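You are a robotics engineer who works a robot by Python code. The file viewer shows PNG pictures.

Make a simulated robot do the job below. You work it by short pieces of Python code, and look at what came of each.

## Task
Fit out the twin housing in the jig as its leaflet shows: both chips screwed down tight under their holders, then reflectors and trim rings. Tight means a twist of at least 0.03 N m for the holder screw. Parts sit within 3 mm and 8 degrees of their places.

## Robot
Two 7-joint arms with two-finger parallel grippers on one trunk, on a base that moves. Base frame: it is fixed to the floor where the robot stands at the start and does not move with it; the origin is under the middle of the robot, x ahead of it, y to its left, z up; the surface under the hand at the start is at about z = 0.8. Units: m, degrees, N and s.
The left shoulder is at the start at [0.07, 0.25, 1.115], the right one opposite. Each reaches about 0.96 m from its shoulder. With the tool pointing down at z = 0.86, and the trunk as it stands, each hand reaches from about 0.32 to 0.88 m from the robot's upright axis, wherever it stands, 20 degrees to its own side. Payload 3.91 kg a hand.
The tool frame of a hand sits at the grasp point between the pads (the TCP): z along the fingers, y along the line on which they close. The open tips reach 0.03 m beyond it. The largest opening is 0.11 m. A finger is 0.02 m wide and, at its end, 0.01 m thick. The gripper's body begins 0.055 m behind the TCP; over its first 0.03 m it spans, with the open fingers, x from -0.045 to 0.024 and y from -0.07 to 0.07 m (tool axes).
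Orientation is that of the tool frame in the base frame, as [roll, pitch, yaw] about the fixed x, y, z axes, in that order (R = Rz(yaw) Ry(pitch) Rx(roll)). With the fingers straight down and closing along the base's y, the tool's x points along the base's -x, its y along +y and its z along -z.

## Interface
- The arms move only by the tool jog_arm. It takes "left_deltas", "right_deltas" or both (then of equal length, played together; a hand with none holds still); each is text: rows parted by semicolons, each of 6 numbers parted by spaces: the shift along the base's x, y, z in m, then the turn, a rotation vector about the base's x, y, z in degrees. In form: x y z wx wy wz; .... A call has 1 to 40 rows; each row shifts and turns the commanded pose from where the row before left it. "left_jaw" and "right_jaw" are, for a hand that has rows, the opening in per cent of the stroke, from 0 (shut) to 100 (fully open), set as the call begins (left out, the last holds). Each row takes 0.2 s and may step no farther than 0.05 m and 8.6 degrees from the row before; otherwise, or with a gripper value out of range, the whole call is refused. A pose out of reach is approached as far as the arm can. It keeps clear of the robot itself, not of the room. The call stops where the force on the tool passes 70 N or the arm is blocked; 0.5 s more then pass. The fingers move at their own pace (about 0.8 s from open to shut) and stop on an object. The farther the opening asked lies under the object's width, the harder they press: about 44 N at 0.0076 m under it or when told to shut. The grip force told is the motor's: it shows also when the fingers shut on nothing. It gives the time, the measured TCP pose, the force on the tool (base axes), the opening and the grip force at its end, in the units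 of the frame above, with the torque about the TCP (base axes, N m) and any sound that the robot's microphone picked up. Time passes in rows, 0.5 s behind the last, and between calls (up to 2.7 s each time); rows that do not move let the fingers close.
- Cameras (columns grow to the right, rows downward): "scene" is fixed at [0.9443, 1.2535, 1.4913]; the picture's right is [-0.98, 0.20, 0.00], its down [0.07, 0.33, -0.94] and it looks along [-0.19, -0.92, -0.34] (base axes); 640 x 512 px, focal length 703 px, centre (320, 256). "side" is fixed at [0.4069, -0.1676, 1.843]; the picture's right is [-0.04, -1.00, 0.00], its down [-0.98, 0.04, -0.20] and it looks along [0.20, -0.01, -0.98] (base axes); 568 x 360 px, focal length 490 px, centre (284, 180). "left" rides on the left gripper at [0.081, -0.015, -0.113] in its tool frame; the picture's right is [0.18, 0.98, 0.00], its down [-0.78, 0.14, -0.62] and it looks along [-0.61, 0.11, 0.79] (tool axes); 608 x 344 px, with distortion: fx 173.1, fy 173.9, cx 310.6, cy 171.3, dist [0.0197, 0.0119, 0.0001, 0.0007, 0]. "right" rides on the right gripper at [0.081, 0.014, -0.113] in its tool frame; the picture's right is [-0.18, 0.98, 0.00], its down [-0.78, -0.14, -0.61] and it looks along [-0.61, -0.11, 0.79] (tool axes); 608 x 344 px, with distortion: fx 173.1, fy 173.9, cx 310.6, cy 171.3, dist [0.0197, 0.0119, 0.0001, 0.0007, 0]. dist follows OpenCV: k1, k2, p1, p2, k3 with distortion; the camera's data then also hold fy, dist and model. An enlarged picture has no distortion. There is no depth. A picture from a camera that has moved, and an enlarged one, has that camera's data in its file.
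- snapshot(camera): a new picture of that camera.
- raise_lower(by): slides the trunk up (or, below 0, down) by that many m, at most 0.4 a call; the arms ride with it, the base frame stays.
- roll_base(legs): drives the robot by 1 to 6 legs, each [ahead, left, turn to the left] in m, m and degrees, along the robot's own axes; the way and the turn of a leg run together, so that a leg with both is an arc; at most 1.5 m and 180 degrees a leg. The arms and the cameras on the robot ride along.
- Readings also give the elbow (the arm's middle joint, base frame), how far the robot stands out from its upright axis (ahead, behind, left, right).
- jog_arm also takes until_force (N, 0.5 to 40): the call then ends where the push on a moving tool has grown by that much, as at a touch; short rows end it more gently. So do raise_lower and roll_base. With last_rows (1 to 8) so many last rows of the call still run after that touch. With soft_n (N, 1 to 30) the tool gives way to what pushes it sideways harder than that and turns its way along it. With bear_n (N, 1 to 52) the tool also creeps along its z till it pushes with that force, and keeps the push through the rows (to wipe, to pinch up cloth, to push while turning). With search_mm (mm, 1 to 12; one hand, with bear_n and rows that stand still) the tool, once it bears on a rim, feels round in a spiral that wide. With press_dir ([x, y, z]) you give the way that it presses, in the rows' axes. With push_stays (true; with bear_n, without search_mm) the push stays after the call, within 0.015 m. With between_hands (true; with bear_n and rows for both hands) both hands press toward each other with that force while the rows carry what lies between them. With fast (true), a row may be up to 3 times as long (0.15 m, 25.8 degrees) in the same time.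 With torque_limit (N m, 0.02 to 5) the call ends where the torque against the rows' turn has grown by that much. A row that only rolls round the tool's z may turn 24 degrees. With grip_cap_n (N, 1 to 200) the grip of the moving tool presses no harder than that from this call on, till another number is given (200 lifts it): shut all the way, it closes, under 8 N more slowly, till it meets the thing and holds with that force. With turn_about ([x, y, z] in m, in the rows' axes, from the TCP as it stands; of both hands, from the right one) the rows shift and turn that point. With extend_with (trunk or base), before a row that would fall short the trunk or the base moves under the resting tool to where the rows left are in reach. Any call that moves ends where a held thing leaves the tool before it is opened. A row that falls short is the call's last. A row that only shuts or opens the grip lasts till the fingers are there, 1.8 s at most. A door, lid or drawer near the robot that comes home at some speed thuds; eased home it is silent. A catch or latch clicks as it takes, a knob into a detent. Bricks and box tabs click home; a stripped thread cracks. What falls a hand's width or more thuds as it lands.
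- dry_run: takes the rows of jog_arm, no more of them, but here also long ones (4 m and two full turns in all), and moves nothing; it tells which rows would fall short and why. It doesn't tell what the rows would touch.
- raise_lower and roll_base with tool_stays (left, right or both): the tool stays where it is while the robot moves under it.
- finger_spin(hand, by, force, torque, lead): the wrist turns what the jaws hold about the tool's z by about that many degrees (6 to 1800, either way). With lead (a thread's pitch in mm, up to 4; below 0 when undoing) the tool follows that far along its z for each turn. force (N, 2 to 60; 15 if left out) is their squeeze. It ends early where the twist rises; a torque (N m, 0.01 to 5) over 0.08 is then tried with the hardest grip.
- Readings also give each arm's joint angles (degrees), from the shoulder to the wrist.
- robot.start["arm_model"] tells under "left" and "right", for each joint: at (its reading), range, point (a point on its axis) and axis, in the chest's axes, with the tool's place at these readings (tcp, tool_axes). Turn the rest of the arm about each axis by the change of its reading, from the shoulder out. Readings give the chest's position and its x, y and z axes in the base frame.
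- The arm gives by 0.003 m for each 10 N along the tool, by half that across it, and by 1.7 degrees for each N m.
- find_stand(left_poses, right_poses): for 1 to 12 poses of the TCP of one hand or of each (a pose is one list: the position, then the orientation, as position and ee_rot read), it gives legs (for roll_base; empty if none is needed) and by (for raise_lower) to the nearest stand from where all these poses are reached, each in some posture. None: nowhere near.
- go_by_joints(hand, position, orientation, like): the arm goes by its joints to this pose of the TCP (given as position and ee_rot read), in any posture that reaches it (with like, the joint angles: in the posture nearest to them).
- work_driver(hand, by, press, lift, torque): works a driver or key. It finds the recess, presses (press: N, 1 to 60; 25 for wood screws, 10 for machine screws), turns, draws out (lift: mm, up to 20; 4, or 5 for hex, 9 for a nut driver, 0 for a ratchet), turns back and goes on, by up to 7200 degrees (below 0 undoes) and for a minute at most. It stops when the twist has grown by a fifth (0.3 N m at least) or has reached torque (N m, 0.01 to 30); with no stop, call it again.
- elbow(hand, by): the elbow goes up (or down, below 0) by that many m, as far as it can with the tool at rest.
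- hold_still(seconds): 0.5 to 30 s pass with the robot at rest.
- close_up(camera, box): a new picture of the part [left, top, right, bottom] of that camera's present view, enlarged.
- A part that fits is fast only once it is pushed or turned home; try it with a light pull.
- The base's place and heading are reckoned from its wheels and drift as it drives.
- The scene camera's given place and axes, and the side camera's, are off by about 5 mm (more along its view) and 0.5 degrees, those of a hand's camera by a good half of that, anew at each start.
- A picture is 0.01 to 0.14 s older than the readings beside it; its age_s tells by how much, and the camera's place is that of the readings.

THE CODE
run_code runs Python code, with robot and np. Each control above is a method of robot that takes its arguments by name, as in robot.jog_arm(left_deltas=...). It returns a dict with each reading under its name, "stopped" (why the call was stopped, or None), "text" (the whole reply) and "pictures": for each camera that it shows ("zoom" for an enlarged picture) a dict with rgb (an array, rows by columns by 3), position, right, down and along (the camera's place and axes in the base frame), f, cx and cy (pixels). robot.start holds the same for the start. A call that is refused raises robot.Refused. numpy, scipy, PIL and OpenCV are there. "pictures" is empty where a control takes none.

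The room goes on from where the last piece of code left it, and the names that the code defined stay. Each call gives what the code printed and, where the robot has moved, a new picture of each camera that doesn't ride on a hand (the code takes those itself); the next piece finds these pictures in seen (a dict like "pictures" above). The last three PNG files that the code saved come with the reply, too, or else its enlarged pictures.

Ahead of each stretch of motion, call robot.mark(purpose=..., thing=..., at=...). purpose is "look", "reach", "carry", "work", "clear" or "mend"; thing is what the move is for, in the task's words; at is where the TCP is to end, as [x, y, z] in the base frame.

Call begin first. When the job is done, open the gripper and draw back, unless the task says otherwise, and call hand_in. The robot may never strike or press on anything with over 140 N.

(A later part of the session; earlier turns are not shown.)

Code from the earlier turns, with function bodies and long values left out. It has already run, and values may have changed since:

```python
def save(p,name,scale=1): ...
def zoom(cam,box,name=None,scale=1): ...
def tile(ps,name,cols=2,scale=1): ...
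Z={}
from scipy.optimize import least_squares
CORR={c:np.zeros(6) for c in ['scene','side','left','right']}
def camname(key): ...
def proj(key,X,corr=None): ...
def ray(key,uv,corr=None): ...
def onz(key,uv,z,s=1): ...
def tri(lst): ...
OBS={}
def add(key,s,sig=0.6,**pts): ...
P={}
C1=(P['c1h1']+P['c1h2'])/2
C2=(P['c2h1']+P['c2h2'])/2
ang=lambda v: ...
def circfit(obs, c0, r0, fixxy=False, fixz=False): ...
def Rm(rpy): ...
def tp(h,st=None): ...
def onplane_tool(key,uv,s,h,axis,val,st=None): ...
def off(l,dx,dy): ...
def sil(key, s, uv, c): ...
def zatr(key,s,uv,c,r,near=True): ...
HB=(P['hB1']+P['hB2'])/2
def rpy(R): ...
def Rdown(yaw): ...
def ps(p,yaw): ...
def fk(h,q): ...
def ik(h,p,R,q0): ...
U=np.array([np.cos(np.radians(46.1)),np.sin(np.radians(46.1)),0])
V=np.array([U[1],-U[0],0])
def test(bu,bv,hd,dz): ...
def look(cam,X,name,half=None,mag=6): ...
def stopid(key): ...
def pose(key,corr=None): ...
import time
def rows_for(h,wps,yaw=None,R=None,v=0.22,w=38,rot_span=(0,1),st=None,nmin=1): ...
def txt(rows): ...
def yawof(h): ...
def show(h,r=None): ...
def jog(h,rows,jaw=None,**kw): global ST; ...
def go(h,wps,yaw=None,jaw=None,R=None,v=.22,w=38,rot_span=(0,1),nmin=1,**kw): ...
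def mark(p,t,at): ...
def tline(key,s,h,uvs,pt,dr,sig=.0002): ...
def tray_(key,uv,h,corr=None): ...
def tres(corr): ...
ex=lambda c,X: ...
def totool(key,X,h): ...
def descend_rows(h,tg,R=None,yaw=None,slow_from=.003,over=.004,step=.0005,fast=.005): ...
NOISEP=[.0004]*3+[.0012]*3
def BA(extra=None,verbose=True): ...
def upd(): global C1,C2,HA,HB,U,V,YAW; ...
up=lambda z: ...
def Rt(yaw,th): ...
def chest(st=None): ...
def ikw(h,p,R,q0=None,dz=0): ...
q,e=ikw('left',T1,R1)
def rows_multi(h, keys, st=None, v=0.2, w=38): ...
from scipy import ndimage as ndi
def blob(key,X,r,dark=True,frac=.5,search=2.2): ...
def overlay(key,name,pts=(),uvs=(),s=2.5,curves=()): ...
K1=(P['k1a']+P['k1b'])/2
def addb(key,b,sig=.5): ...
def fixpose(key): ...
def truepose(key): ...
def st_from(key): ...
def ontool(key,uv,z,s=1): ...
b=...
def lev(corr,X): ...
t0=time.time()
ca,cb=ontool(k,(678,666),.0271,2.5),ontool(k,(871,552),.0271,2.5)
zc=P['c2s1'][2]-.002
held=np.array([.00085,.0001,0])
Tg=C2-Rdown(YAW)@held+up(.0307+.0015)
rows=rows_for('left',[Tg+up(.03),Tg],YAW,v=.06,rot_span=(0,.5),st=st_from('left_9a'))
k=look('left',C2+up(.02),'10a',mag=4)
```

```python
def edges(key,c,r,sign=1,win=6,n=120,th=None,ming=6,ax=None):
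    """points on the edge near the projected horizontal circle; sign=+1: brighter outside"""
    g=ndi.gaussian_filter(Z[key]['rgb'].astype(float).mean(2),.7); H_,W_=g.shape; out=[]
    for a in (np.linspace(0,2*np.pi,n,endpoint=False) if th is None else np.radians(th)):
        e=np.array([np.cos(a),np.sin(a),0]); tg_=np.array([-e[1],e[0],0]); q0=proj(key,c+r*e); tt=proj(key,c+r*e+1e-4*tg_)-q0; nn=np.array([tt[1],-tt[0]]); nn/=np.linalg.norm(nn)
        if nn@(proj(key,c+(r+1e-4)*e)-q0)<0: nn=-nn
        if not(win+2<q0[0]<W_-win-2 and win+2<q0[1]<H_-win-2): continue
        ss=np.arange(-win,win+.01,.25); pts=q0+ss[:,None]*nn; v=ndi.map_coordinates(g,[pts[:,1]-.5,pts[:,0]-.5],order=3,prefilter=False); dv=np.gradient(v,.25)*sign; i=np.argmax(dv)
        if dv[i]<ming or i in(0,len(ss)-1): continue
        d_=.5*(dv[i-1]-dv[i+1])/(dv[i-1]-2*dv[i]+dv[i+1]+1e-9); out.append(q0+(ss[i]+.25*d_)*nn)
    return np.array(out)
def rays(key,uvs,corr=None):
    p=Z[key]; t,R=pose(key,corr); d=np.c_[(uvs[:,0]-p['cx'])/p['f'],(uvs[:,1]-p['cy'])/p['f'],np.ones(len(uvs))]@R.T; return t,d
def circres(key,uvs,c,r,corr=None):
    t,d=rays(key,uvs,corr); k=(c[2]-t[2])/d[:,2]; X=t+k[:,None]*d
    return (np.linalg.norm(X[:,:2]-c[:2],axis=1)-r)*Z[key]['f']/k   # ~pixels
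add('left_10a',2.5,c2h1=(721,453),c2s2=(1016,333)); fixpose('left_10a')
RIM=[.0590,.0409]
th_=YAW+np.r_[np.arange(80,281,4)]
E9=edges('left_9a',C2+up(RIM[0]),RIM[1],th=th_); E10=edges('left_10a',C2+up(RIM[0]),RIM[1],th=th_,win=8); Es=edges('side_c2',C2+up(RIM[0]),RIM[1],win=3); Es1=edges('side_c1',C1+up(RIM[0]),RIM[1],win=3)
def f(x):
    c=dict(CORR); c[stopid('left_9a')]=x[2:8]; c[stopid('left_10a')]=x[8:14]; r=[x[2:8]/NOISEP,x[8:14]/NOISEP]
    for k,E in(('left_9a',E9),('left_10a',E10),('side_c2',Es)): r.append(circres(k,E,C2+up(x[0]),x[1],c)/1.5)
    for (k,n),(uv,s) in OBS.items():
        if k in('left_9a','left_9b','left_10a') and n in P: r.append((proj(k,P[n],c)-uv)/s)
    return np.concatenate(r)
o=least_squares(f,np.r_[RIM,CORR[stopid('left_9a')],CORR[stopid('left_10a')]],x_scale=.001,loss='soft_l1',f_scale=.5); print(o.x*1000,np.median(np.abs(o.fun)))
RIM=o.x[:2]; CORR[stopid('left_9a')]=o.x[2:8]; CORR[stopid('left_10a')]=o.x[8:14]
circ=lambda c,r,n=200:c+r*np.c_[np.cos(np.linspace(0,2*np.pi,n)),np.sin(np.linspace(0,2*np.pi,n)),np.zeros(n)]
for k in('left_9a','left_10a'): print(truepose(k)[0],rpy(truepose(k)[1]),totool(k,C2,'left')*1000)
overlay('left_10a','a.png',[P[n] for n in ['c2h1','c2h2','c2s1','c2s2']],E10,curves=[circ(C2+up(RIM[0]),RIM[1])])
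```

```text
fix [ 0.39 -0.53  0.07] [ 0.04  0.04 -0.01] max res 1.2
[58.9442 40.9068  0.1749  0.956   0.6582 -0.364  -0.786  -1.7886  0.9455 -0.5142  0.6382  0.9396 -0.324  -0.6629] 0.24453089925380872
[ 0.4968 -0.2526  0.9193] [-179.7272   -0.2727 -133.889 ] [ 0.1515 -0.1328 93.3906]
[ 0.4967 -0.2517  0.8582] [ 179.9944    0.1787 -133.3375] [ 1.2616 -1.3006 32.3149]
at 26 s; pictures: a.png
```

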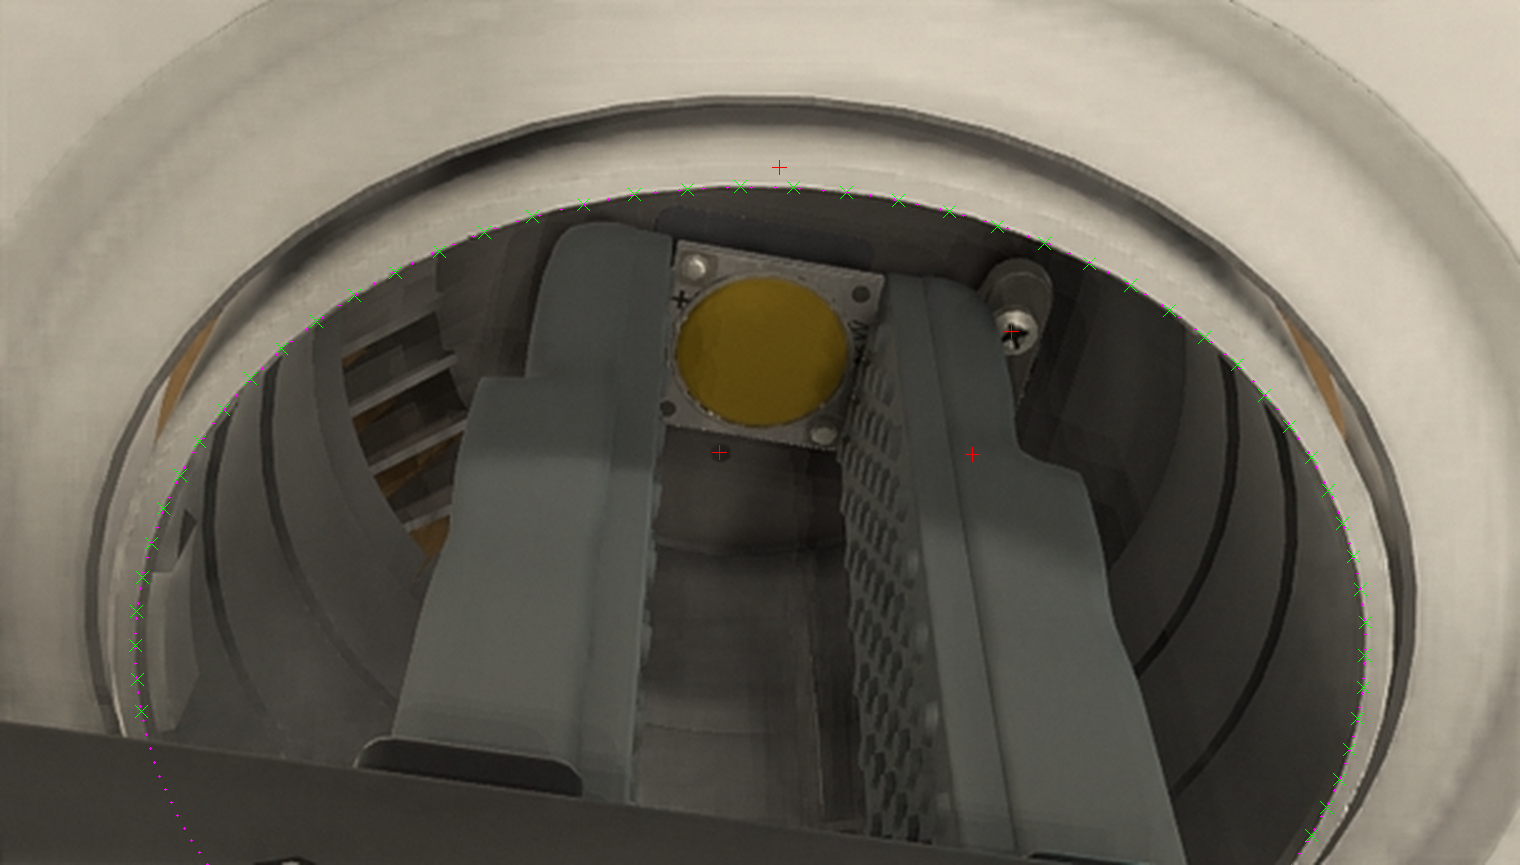

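```python
EDG={}
def fixcup(key,C,th=None,win=8):
    sid=stopid(key); CORR.setdefault(sid,np.zeros(6))
    th=yawof(camname(key))+np.arange(80,281,4) if th is None else th
    for it in range(2):
        E=edges(key,C+up(RIM[0]),RIM[1],th=th,win=win if it==0 else 3); ob=[(k,n,uv,s) for (k,n),(uv,s) in OBS.items() if stopid(k)==sid and n in P]
        def f(x):
            c=dict(CORR); c[sid]=x
            return np.concatenate([(proj(k,P[n],c)-uv)/s for k,n,uv,s in ob]+[circres(key,E,C+up(RIM[0]),RIM[1],c)/1.0,x/np.array(NOISEP)])
        o=least_squares(f,CORR[sid],x_scale=.001,loss='soft_l1',f_scale=.7); CORR[sid]=o.x
    EDG[key]=E; print('fixcup',(o.x[:3]*1000).round(2),np.degrees(o.x[3:]).round(2),len(E),np.median(np.abs(o.fun)).round(2),'C in tool',(totool(key,C,camname(key))*1000).round(2),rpy(truepose(key)[1]).round(2))
p,R=truepose('left_10a'); d=R@np.array([.0004,-.0014,.0011])
rows=np.zeros((2,6)); rows[:,:3]=d/2
r=jog('left',rows)
k=look('left',C2+up(.02),'11a',mag=4); fixcup(k,C2)
uv=blob(k,P['c2h1'],.0011); print(uv,proj(k,P['c2h1']))
overlay(k,'a.png',[P[n] for n in ['c2h1','c2h2','c2s1','c2s2']],[uv],curves=[circ(C2+up(RIM[0]),RIM[1])])
```

```text
left t 26.1 p [0.4989, -0.2527, 0.8576] rot [179.9, 0.1, -133.5] yaw 46.5 F [-0.1, 0.9, 0.0] M [0.0, 0.04, 0.02] w 0.0183 10.8 q [90.6, 13.4, -100.5, 102.8, -91.8, 79.8, -0.5] stopped: None []
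fixcup [-0.13  0.22  0.52] [-0.   -0.04 -0.02] 48 0.17 C in tool [ 1.78 -0.08 31.48] [ 179.95    0.12 -133.54]
[294.0219 177.6702] [292.9883 178.0587]
at 26 s; pictures: scene, side, a.png
```

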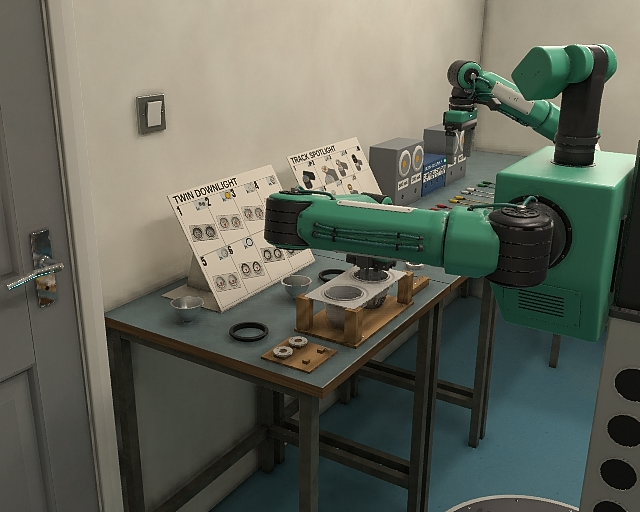

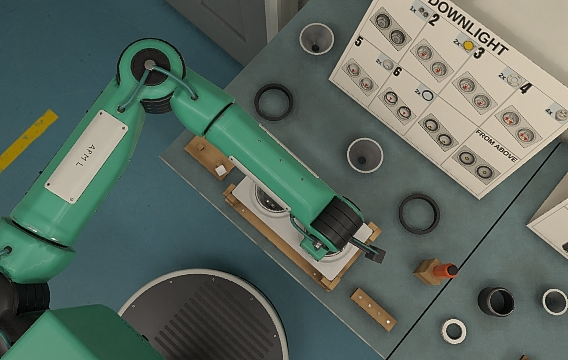

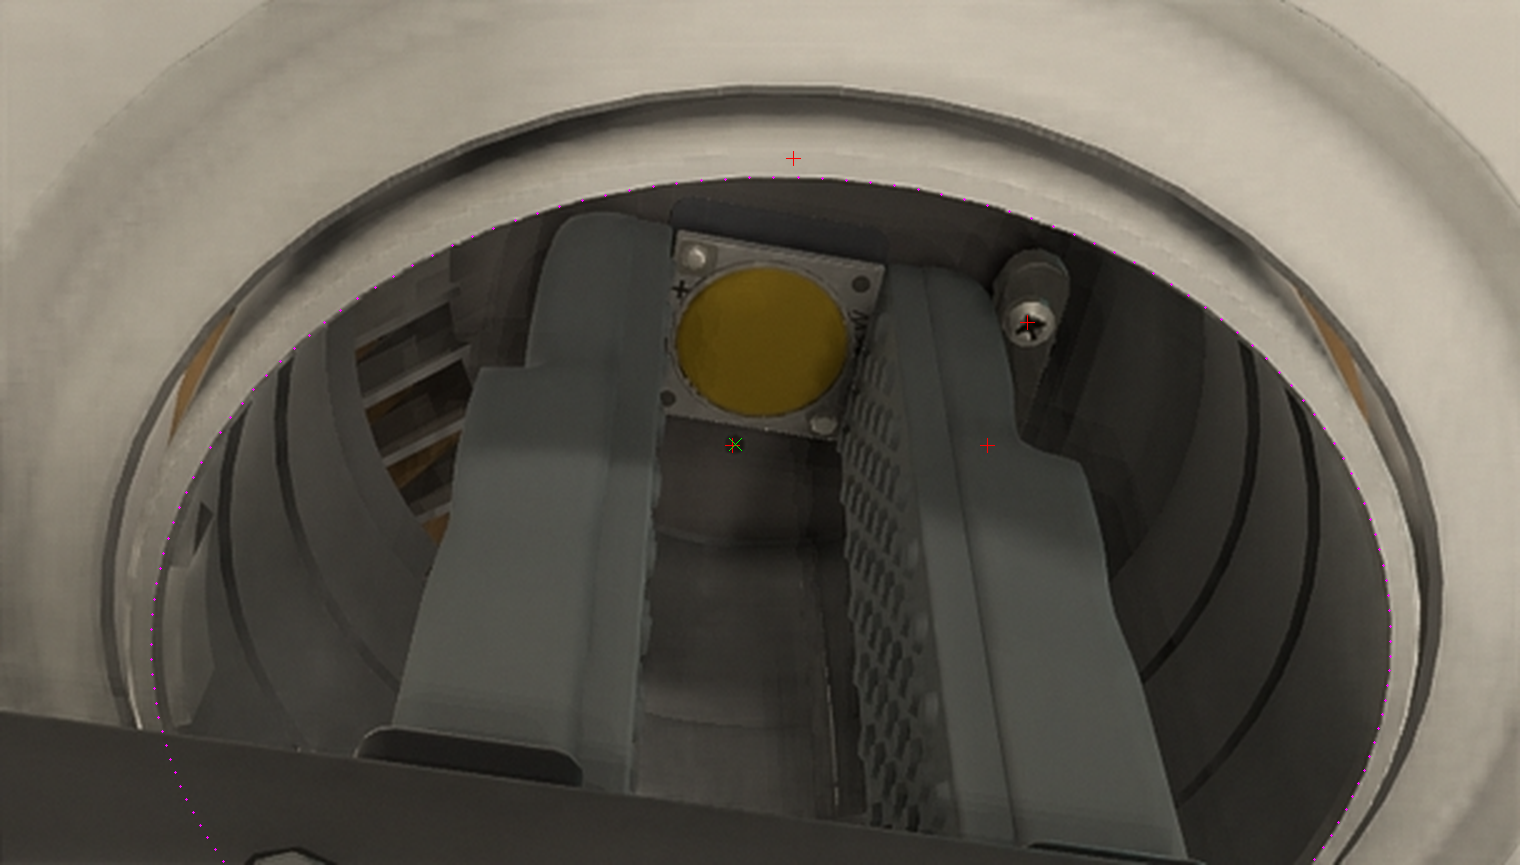

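```python
p,R=truepose('left_11a'); d=R@np.array([.0009,-.0001,.0004])
rows=np.zeros((2,6)); rows[0,:3]=d
r=jog('left',rows)
k=look('left',C2+up(.02),'12a',mag=4); fixcup(k,C2)
uv=blob(k,P['c2h1'],.0011); print(uv,proj(k,P['c2h1']))
```

```text
left t 27.0 p [0.4979, -0.2542, 0.8565] rot [179.9, 0.1, -133.5] yaw 46.5 F [-0.2, 0.5, -0.5] M [0.02, -0.03, -0.03] w 0.0183 10.9 q [90.5, 13.2, -100.6, 102.5, -91.9, 79.8, -0.6] stopped: None []
fixcup [ 0.98 -0.52 -0.42] [ 0.02  0.   -0.01] 47 0.16 C in tool [ 0.61  0.05 30.37] [ 179.94    0.19 -133.43]
[289.8561 180.3716] [288.7705 180.4362]
at 27 s; pictures: scene, side, 136_zoom.png
```

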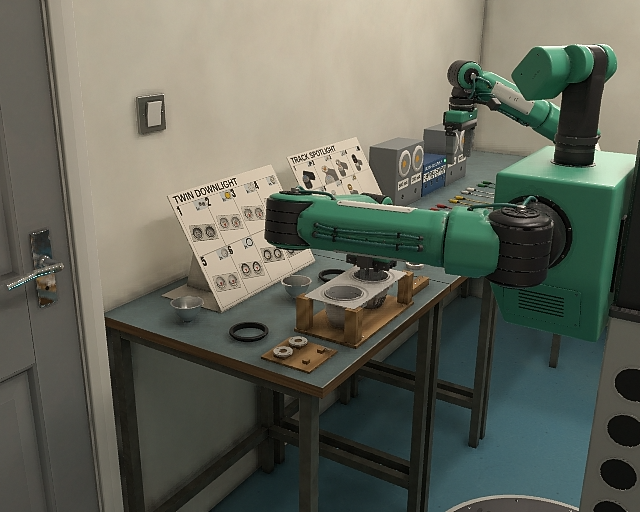

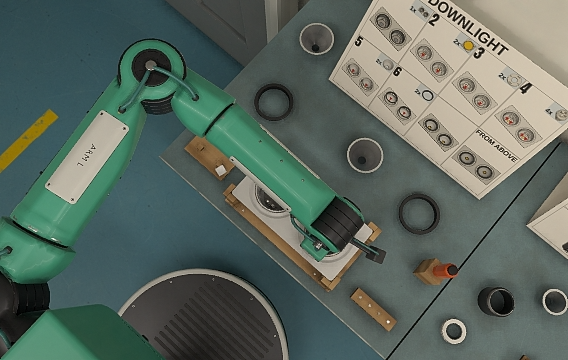

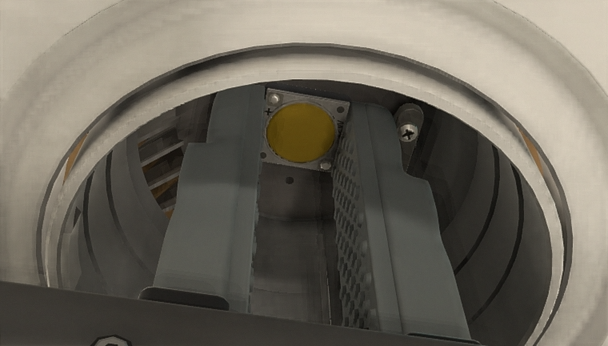

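```python
mark('clear','chip',C2+up(.11))
r=jog('left',np.zeros((2,6)),jaw=.0217)
k=look('left',C2+up(.02),'13a',mag=4); fixcup(k,C2)
dg=lambda yaw,sg:sg*.01072*np.array([np.cos(np.radians(yaw-45)),np.sin(np.radians(yaw-45)),0])
overlay(k,'a.png',[P['c2h1'],C2+dg(YAW,1)+up(.0016),C2+dg(YAW,-1)+up(.0016)])
```

```text
left t 27.5 p [0.4982, -0.2546, 0.8566] rot [179.9, 0.1, -133.5] yaw 46.5 F [0.4, 0.7, 0.2] M [-0.02, -0.03, -0.03] w 0.0215 0.2 q [90.6, 13.2, -100.6, 102.4, -91.8, 79.8, -0.7] stopped: None []
fixcup [ 0.9  -0.57 -0.4 ] [ 0.02  0.   -0.01] 47 0.16 C in tool [ 0.6   0.54 30.53] [ 179.87    0.25 -133.44]
at 28 s; pictures: scene, side, a.png
```

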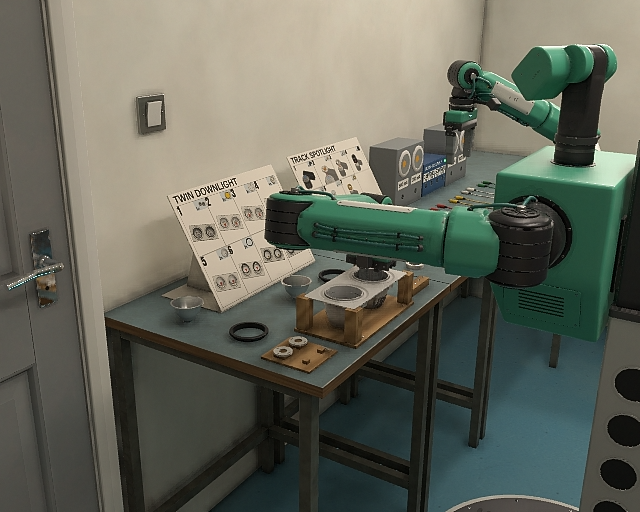

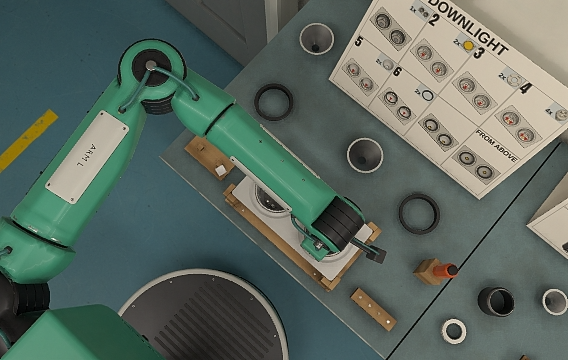

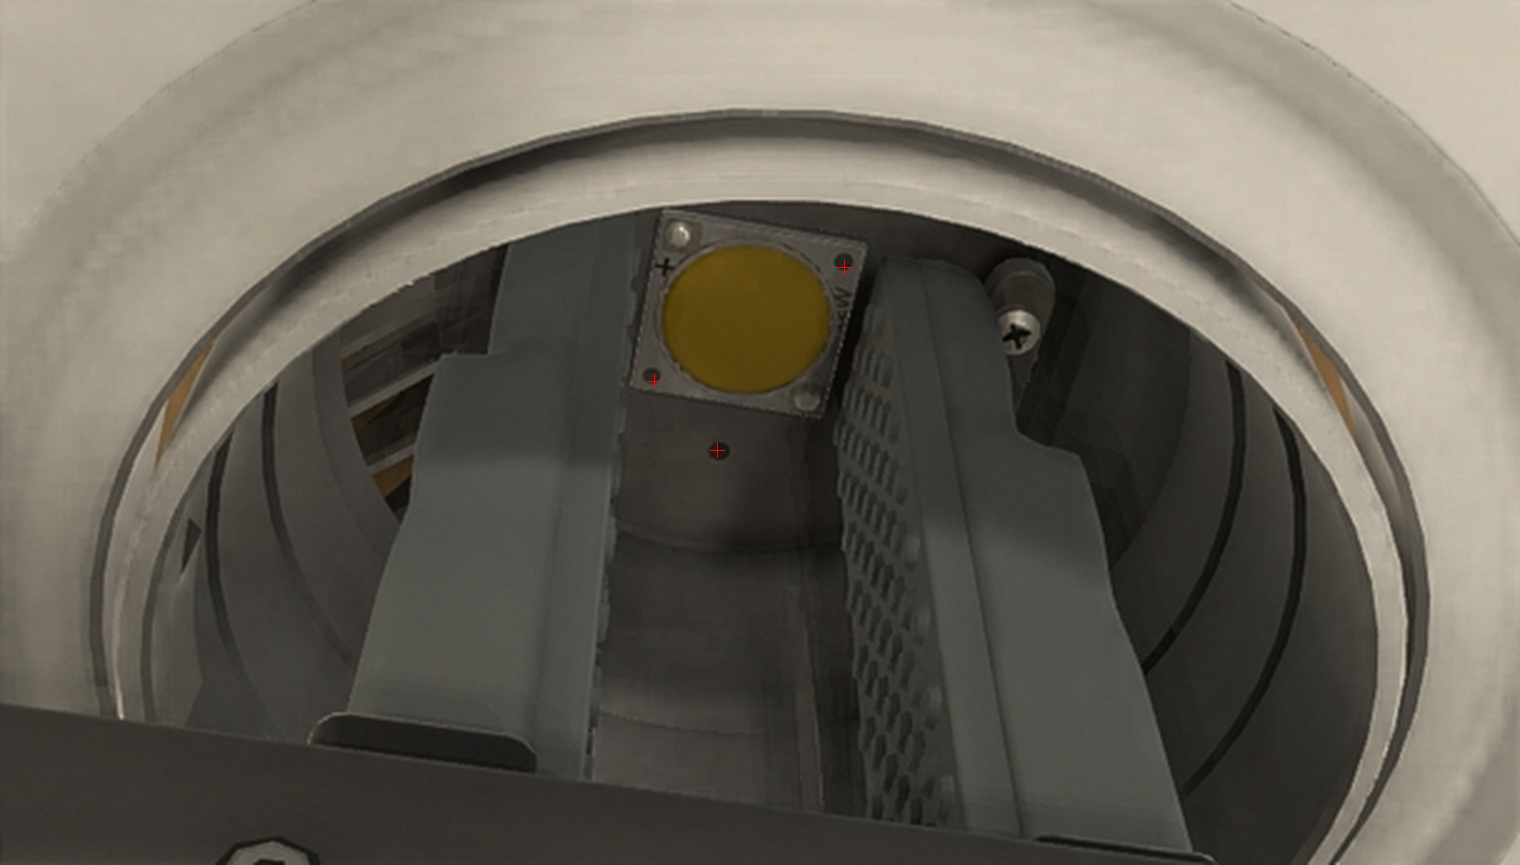

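```python
F=np.array([P[n] for n in ['f1','f2','f3','f4']])
cdir=((F[3]-F[0])+(F[2]-F[1])); cdir/=np.linalg.norm(cdir); edir=((F[1]-F[0])+(F[2]-F[3])); edir/=np.linalg.norm(edir)
ya=(ang(cdir)+ang(edir)-90)/2; A=np.array([np.cos(np.radians(ya)),np.sin(np.radians(ya)),0]); E_=np.array([-A[1],A[0],0]); L0=(F[0]+F[1])/2; zt=P['tB'][2]; L0z=np.r_[L0[:2],zt]
R1=Rt(ya,42); cornerA=L0z+.0102*A+up(.0012); T1=cornerA-R1@np.array([-.01,0,.0302]); print(ya,T1)
st=st_from('left_13a'); p=st['left_position']
pre=np.zeros((2,6)); pre[:,2]=[.0015,.004]
st2=dict(st); st2['left_position']=p+up(.0055)
rows=np.r_[pre,rows_for('left',[p+up(.05),C2+up(.118)+.03*U,C1+up(.125)+.02*U,T1+up(.085)-.01*U,T1+up(.018)],R=R1,v=.2,rot_span=(.3,.92),st=st2)]
print(len(rows),robot.dry_run(left_deltas=txt(rows))['text'][:150])
mark('mend','chip (fallen face down)',T1)
r=jog('left',rows)
k=look('left',F.mean(0),'14a',mag=4); overlay(k,'a.png',[P[n] for n in ['f1','f2','f3','f4','hB1','hB2','tB','pb']])
k=look('side',C2,'14',mag=6); overlay(k,'b.png',[P['c2h1'],P['c2h2'],C2+dg(YAW,1)+up(.0016),C2+dg(YAW,-1)+up(.0016)],s=3)
```

```text
30.217554189912136 [ 0.66   -0.0326  0.8353]
17 every row is in reach
left t 31.5 p [0.6605, -0.0328, 0.8534] rot [-179.9, -42.2, -149.8] yaw 30.2 F [-0.5, -0.4, 0.0] M [0.01, 0.0, 0.0] w 0.0215 0.0 q [71.5, 67.3, -87.4, 114.9, -62.4, 61.1, -72.0] stopped: None []
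at 31 s; pictures: scene, side, a.png, b.png
```

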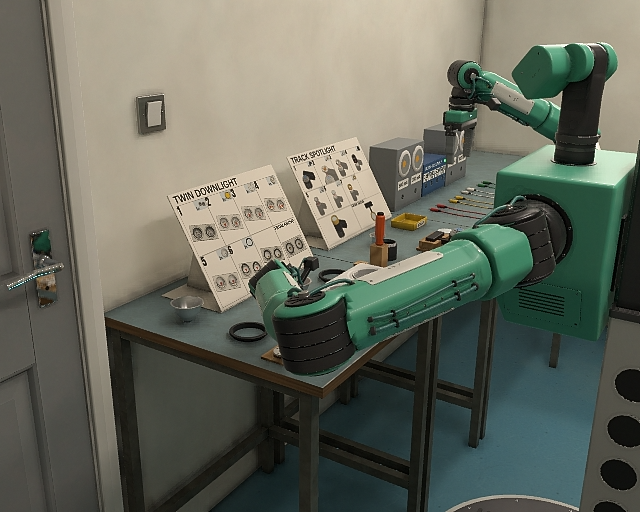

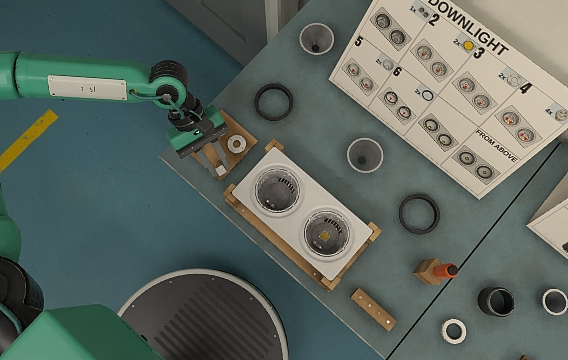

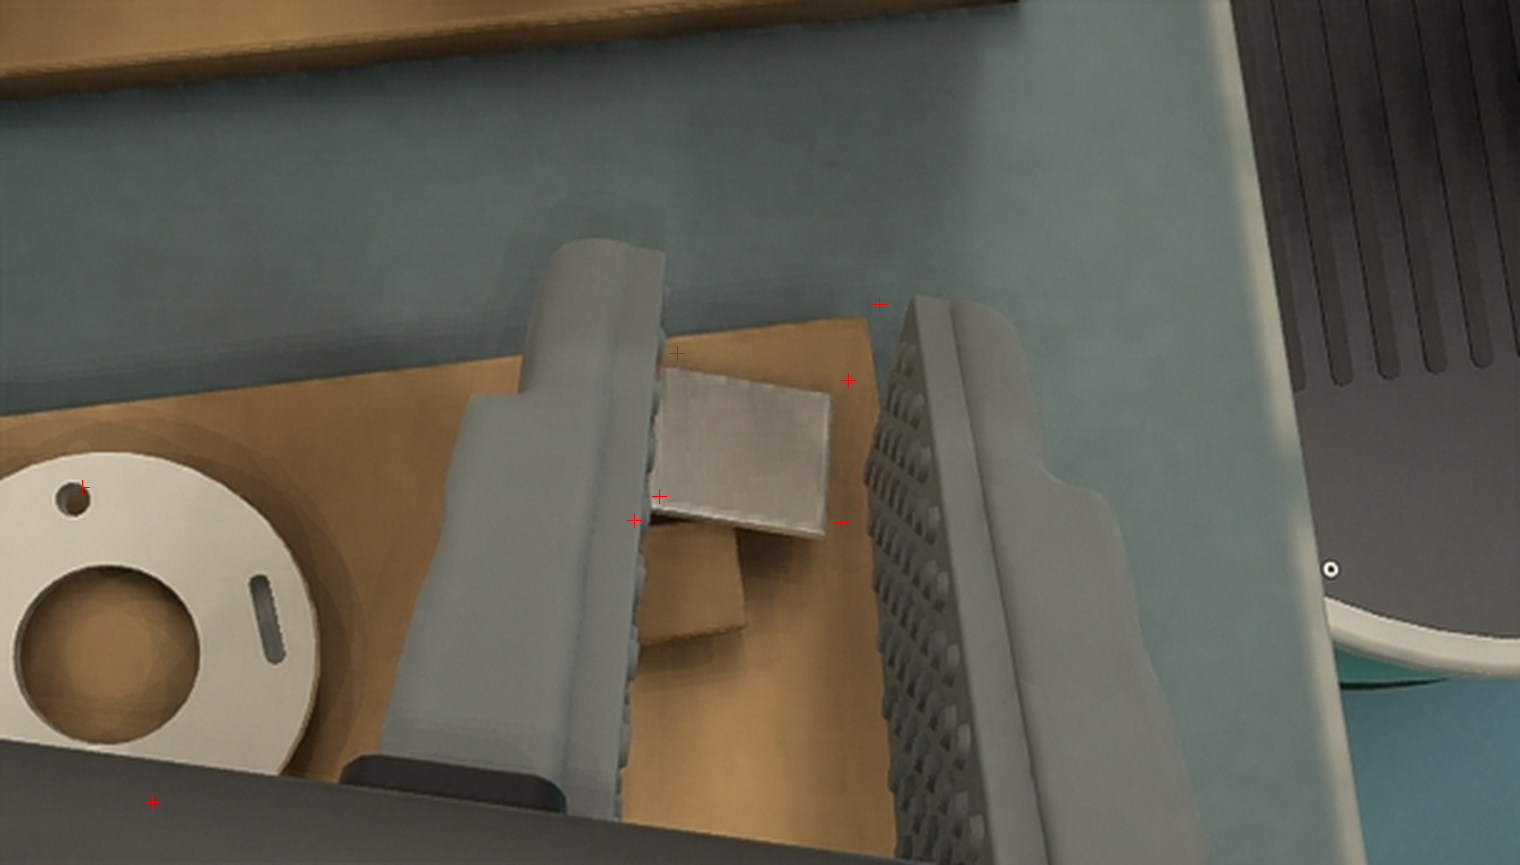

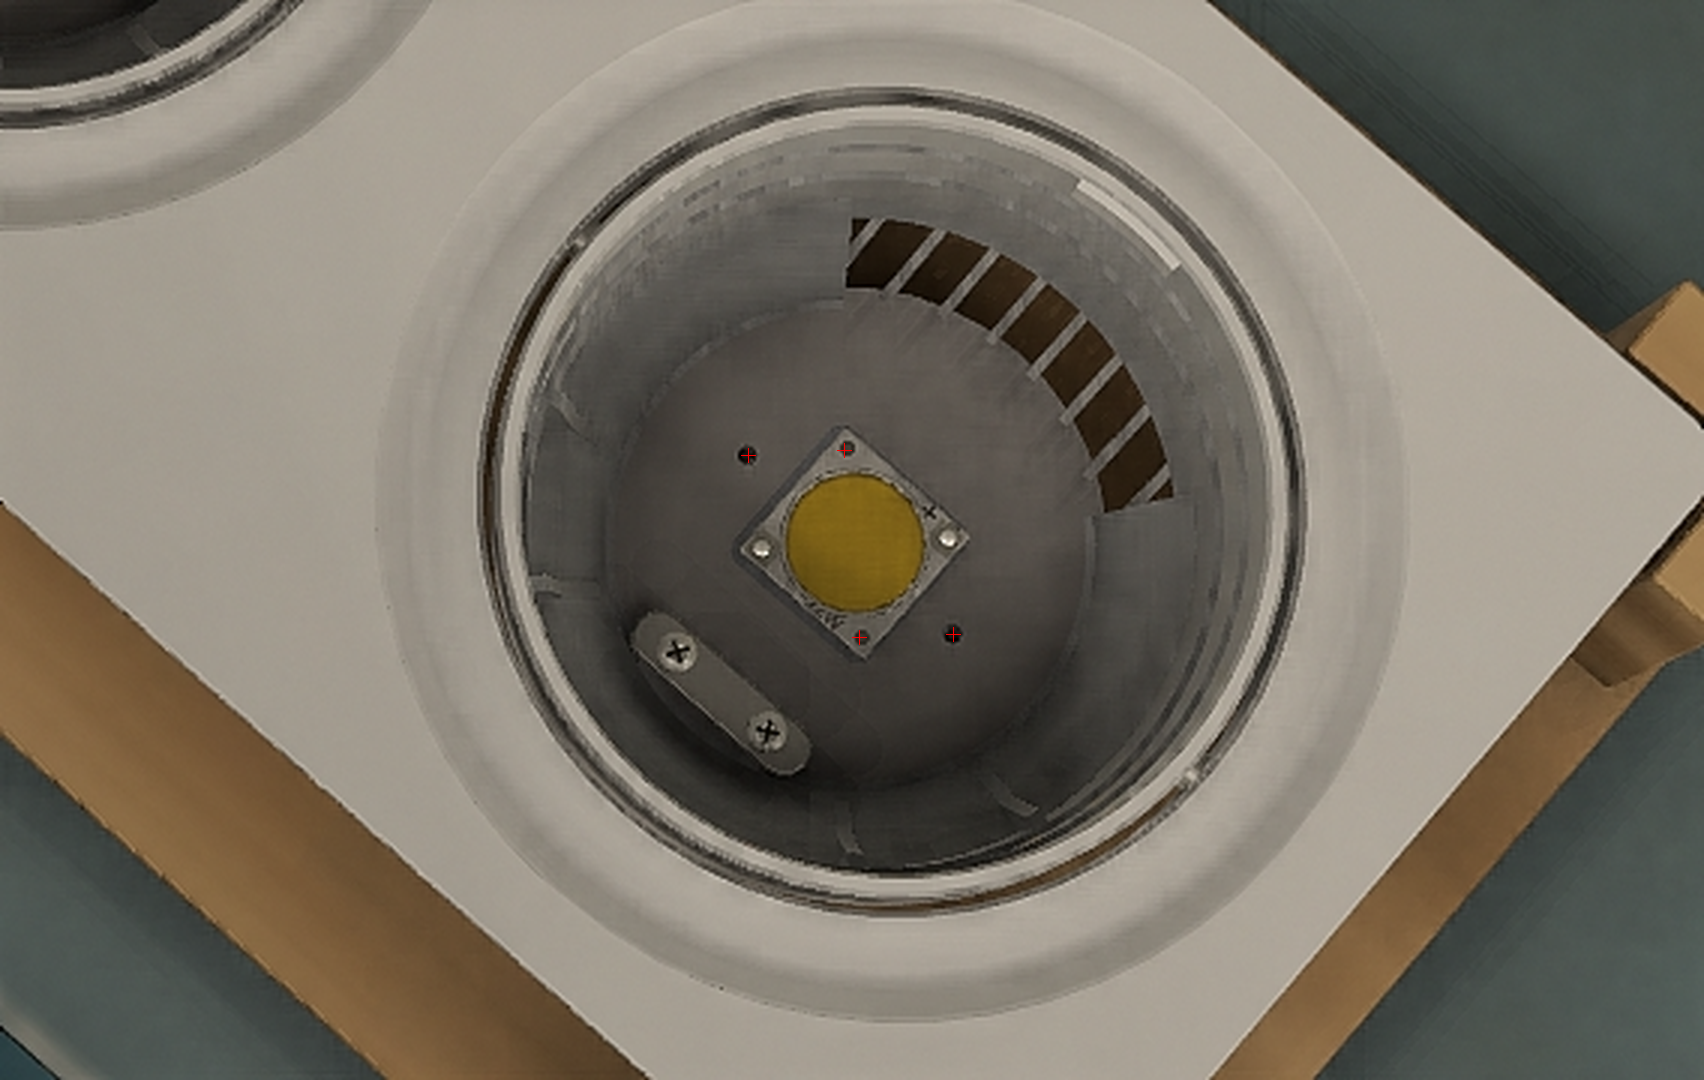

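```python
add('left_14a',2.5,hB2=(73,499),tB=(865,318),f1=(666,367),f2=(832,394),f3=(826,535),pd=(746,625))
k=look('left',HB-.02*U,'14b',mag=2.2)
fixpose('left_14a'); print(truepose('left_14a')[0],rpy(truepose('left_14a')[1]),T1)
overlay('left_14b','a.png',[P[n] for n in ['f1','f2','f3','f4','hB1','hB2','tB','tR','q5']])
k=look('side',F.mean(0),'14b',mag=6); overlay(k,'b.png',[P[n] for n in ['f1','f2','f3','f4']],s=3)
```

```text
fix [ 1.17 -0.88 -0.98] [ 0.1   0.1  -0.04] max res 2.3
[ 0.6606 -0.0327  0.8525] [ 179.9949  -42.2459 -149.6597] [ 0.66   -0.0326  0.8353]
at 31 s; pictures: a.png, b.png
```

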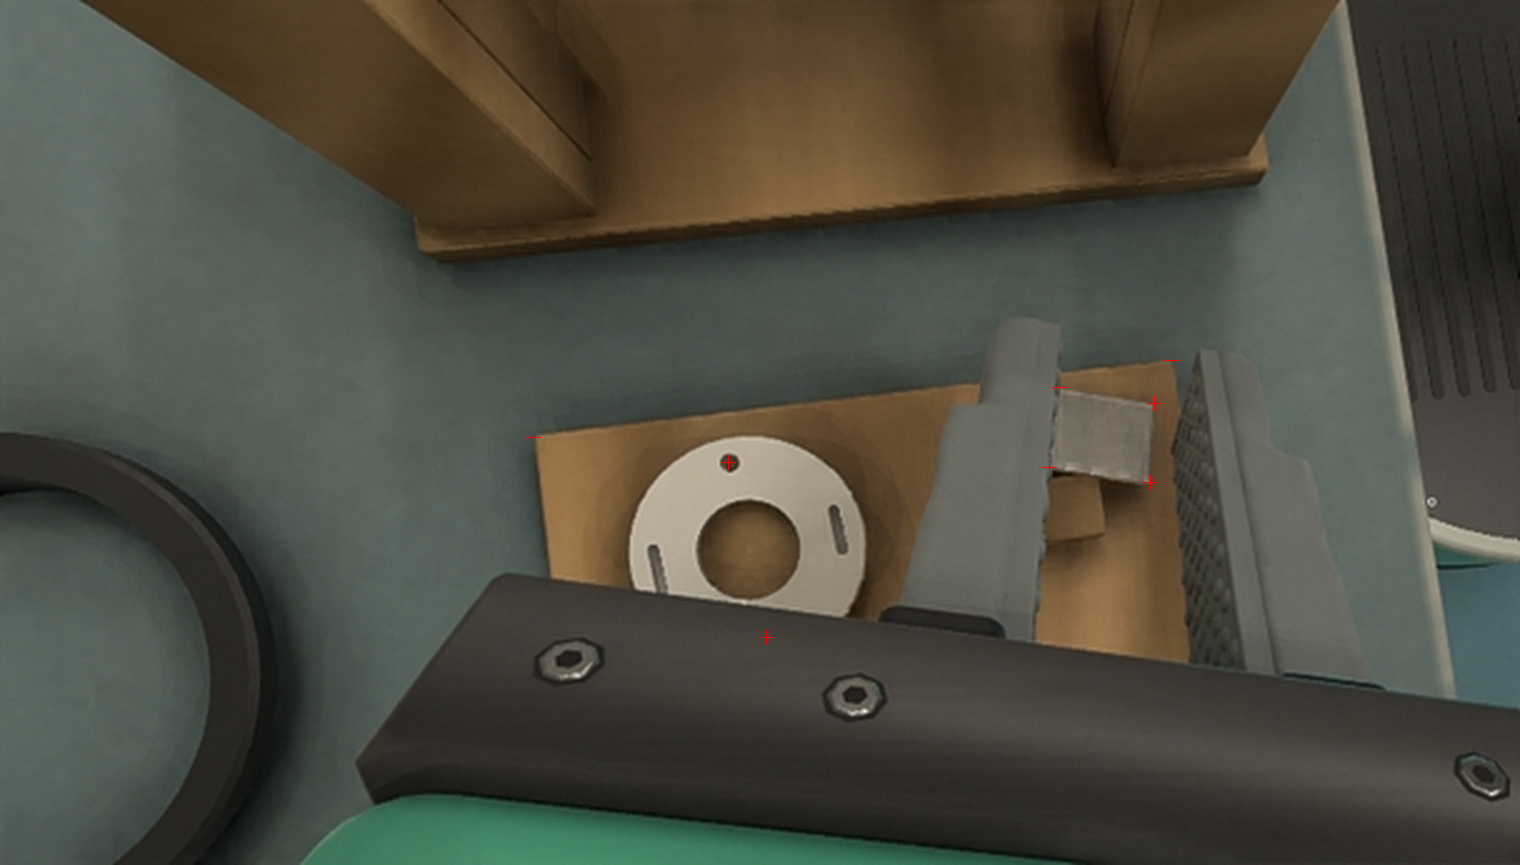

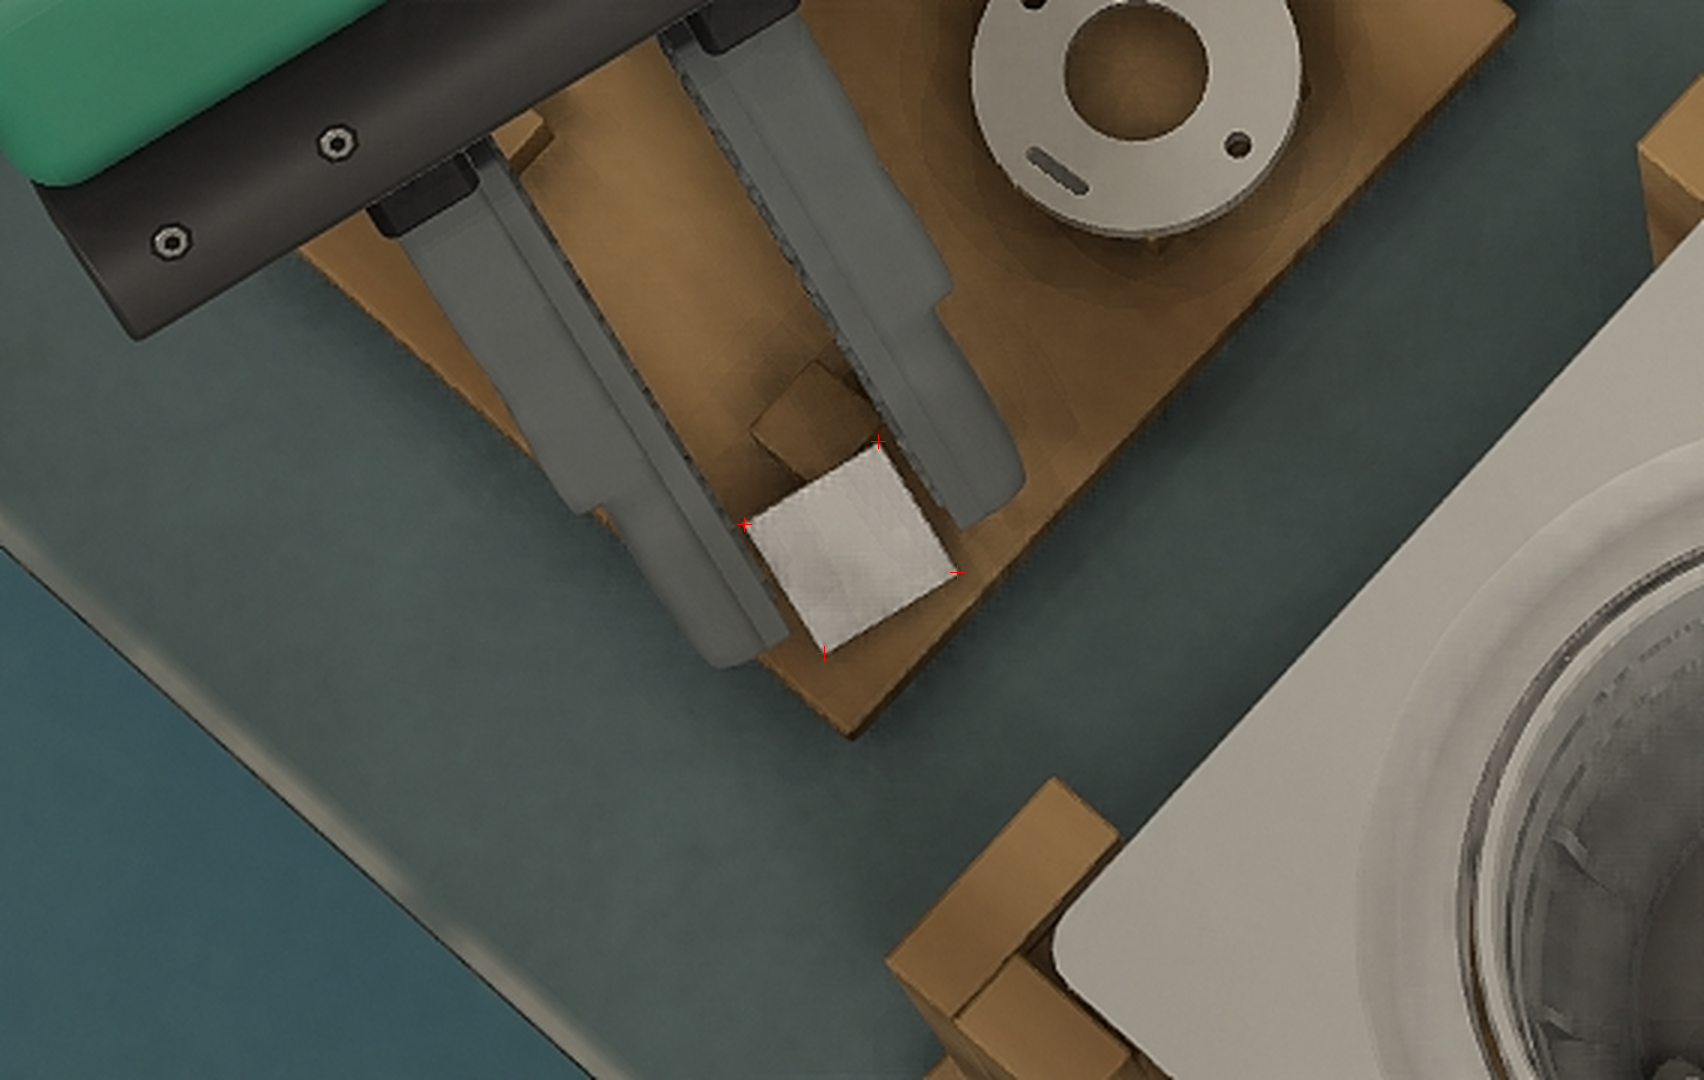

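```python
add('left_14b',2.5,tR=(538,436),hB2=(730,463),tB=(1172,361)); fixpose('left_14a')
rows=rows_for('left',[T1+up(.0003)],R=R1,v=.03,st=st_from('left_14a')); print(rows.sum(0))
r=jog('left',rows,jaw=.028)
k=look('left',HB-.03*V-.0*U,'15a',mag=3); overlay(k,'a.png',[P[n] for n in ['f1','f2','f3','f4','hB1','hB2','tB','tR','pd']])
d1=np.mean([onz('scene_5',a,zt,2.5)-onz('scene_5',b,zt,2.5) for a,b in [((552,765),(771,601)),((623,785),(841,622)),((671,755),(884,593))]],0)
PED=(P['pa']+P['pb']+P['pc']+P['pd'])/4; PED1=PED+d1; print(PED1,d1@U,d1@V,K1)
for ps_,th2 in [(-43.6,-45),(-55,-47),(-60,-48),(-66,-50),(-72,-52)]:
    R2=Rt(ps_,th2); dv=np.array([np.cos(np.radians(ps_)),np.sin(np.radians(ps_)),0]); T2=PED1+.012*dv-R2@np.array([0,0,.0307])
    R3=Rt(ps_,38); T3=PED1+.006*dv-R3@np.array([0,0,.0307])
    rows=rows_multi('left',[(T1+up(.02),R1),(T2+up(.02),R2),(T2,R2),(T2+up(.02),R2),(T3+up(.02),R3),(T3,R3)])
    q2,e=ikw('left',T2,R2,q)
    print(ps_,th2,len(rows),q2.round(),round(e,1),robot.dry_run(left_deltas=txt(rows[:40]))['text'][:200])
```

```text
fix [ 1.22 -0.86 -1.32] [ 0.1   0.07 -0.05] max res 2.4
[-0.0007  0.0001 -0.0173  0.1376 -0.1968 -0.1321]
left t 33.2 p [0.6601, -0.0353, 0.8367] rot [-180.0, -42.1, -149.7] yaw 30.3 F [0.0, 0.3, -1.0] M [0.01, -0.03, -0.02] w 0.0286 0.0 q [69.9, 66.7, -87.9, 114.0, -63.3, 59.9, -73.0] stopped: None []
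[0.7006 0.0051 0.8135] 0.05650752887480862 -0.0006168230494995017 [0.7007 0.0043 0.8151]
-43.6 -45 27 [  14.   64.  -39.  142. -162.   76. -116.] 3.9 every row is in reach
-55 -47 29 [  15.   72.  -44.  141. -162.   59. -118.] 0.1 every row is in reach
-60 -48 30 [  21.   77.  -51.  140. -162.   51. -118.] 0.1 every row is in reach
-66 -50 30 [  20.   80.  -52.  139. -162.   42. -122.] 0.1 every row is in reach
-72 -52 31 [  25.   83.  -58.  137. -162.   33. -124.] 0.1 every row is in reach
at 33 s; pictures: scene, side, a.png
```

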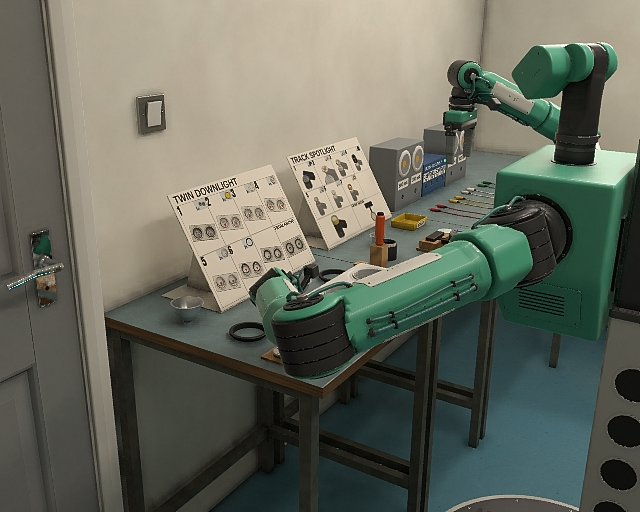

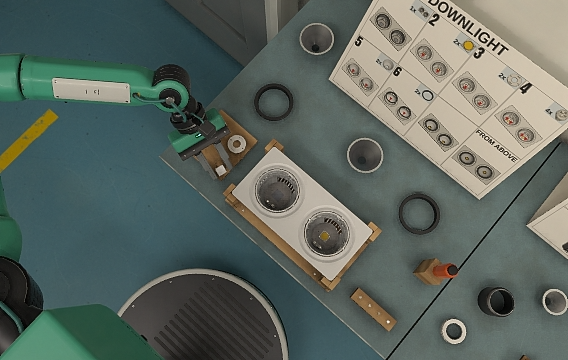

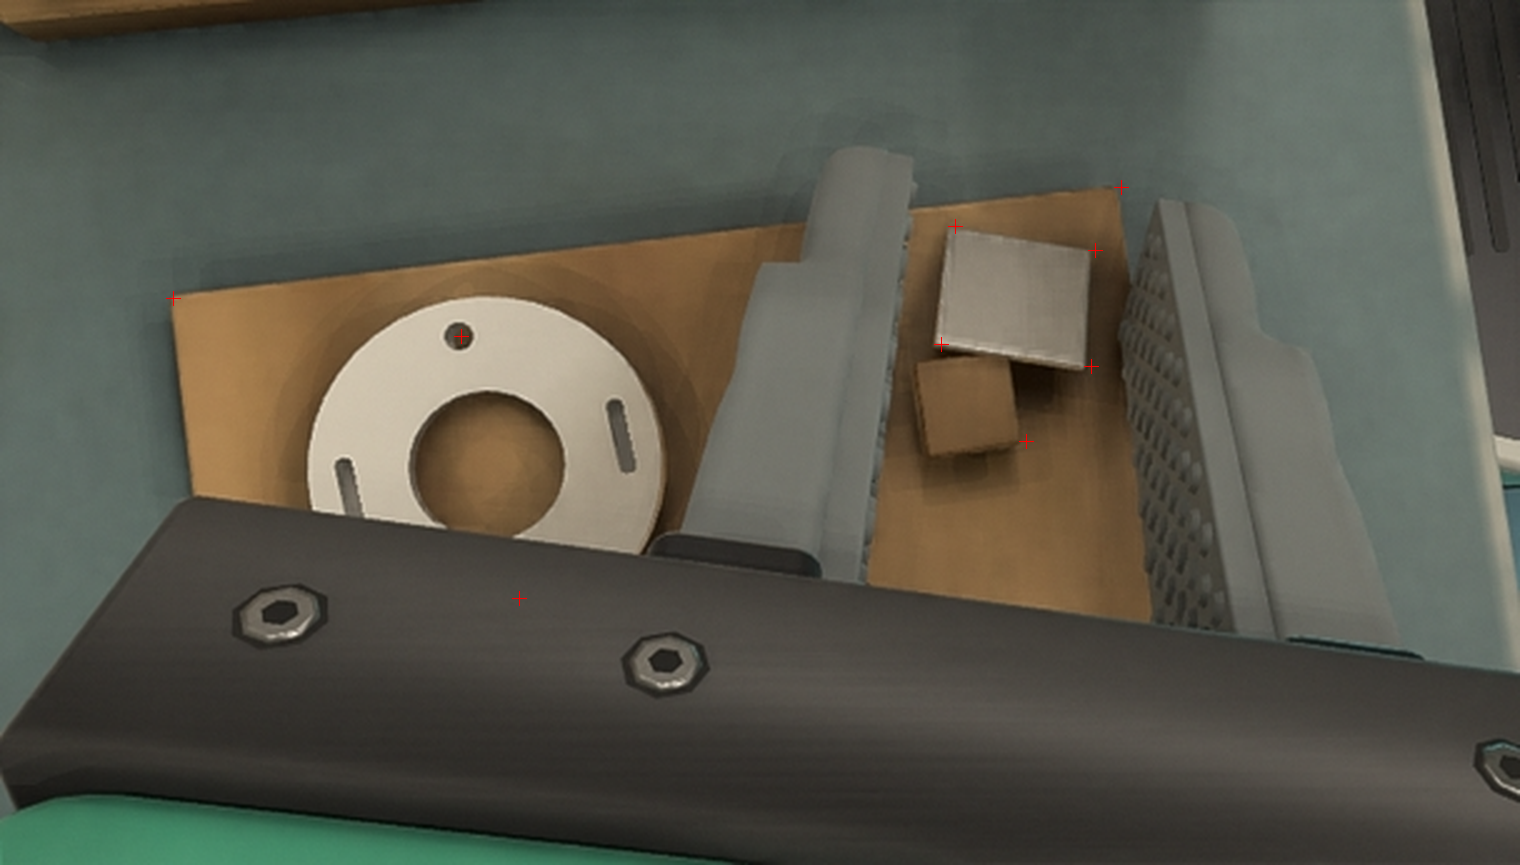

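```python
NOISEP=[.0007]*3+[.0015]*3
k='left_15a'; add(k,2.5,tR=(172,296),hB2=(459,336),tB=(1115,186),f1=(949,228),f2=(1091,252),f3=(1085,368),f4=(935,346),pd=(1020,442),pb=(917,364),pa=(928,455))
fixpose(k); p,R=truepose(k); print(p,rpy(R),T1,'cornerA h',((p+R@np.array([-.01,0,.0302]))[2]-zt)*1000)
for n in ['f1','f2','f3','f4','pa','pb','pc','pd']: print(n,(totool(k,P[n],'left')*1000).round(1),(proj(k,P[n])*2.5).round())
k=look('side',F.mean(0),'15b',mag=6)
pts=[p+R@np.array([x,y,.03]) for x in(-.01,.01) for y in(-.0143,.0143)]
overlay(k,'b.png',pts,s=3)
```

```text
fix [ 0.71  0.03 -0.76] [-0.01  0.01 -0.09] max res 1.7
[ 0.6599 -0.0331  0.8368] [ 179.981   -42.1106 -149.5399] [ 0.66   -0.0326  0.8353] cornerA h 2.7274214134002106
f1 [-2.9 -8.7 37.1] [951. 227.]
f2 [-3.   9.8 37. ] [1090.  251.]
f3 [-9.7  9.8 19.9] [1085.  367.]
f4 [-9.7 -8.9 19.8] [936. 345.]
pa [-21.2  -7.6  12.3] [930. 456.]
pb [-13.  -11.1  19.6] [915. 364.]
pc [-10.6   0.   21.9] [1007.  352.]
pd [-18.6   3.3  14.4] [1021.  441.]
at 33 s; pictures: b.png
```

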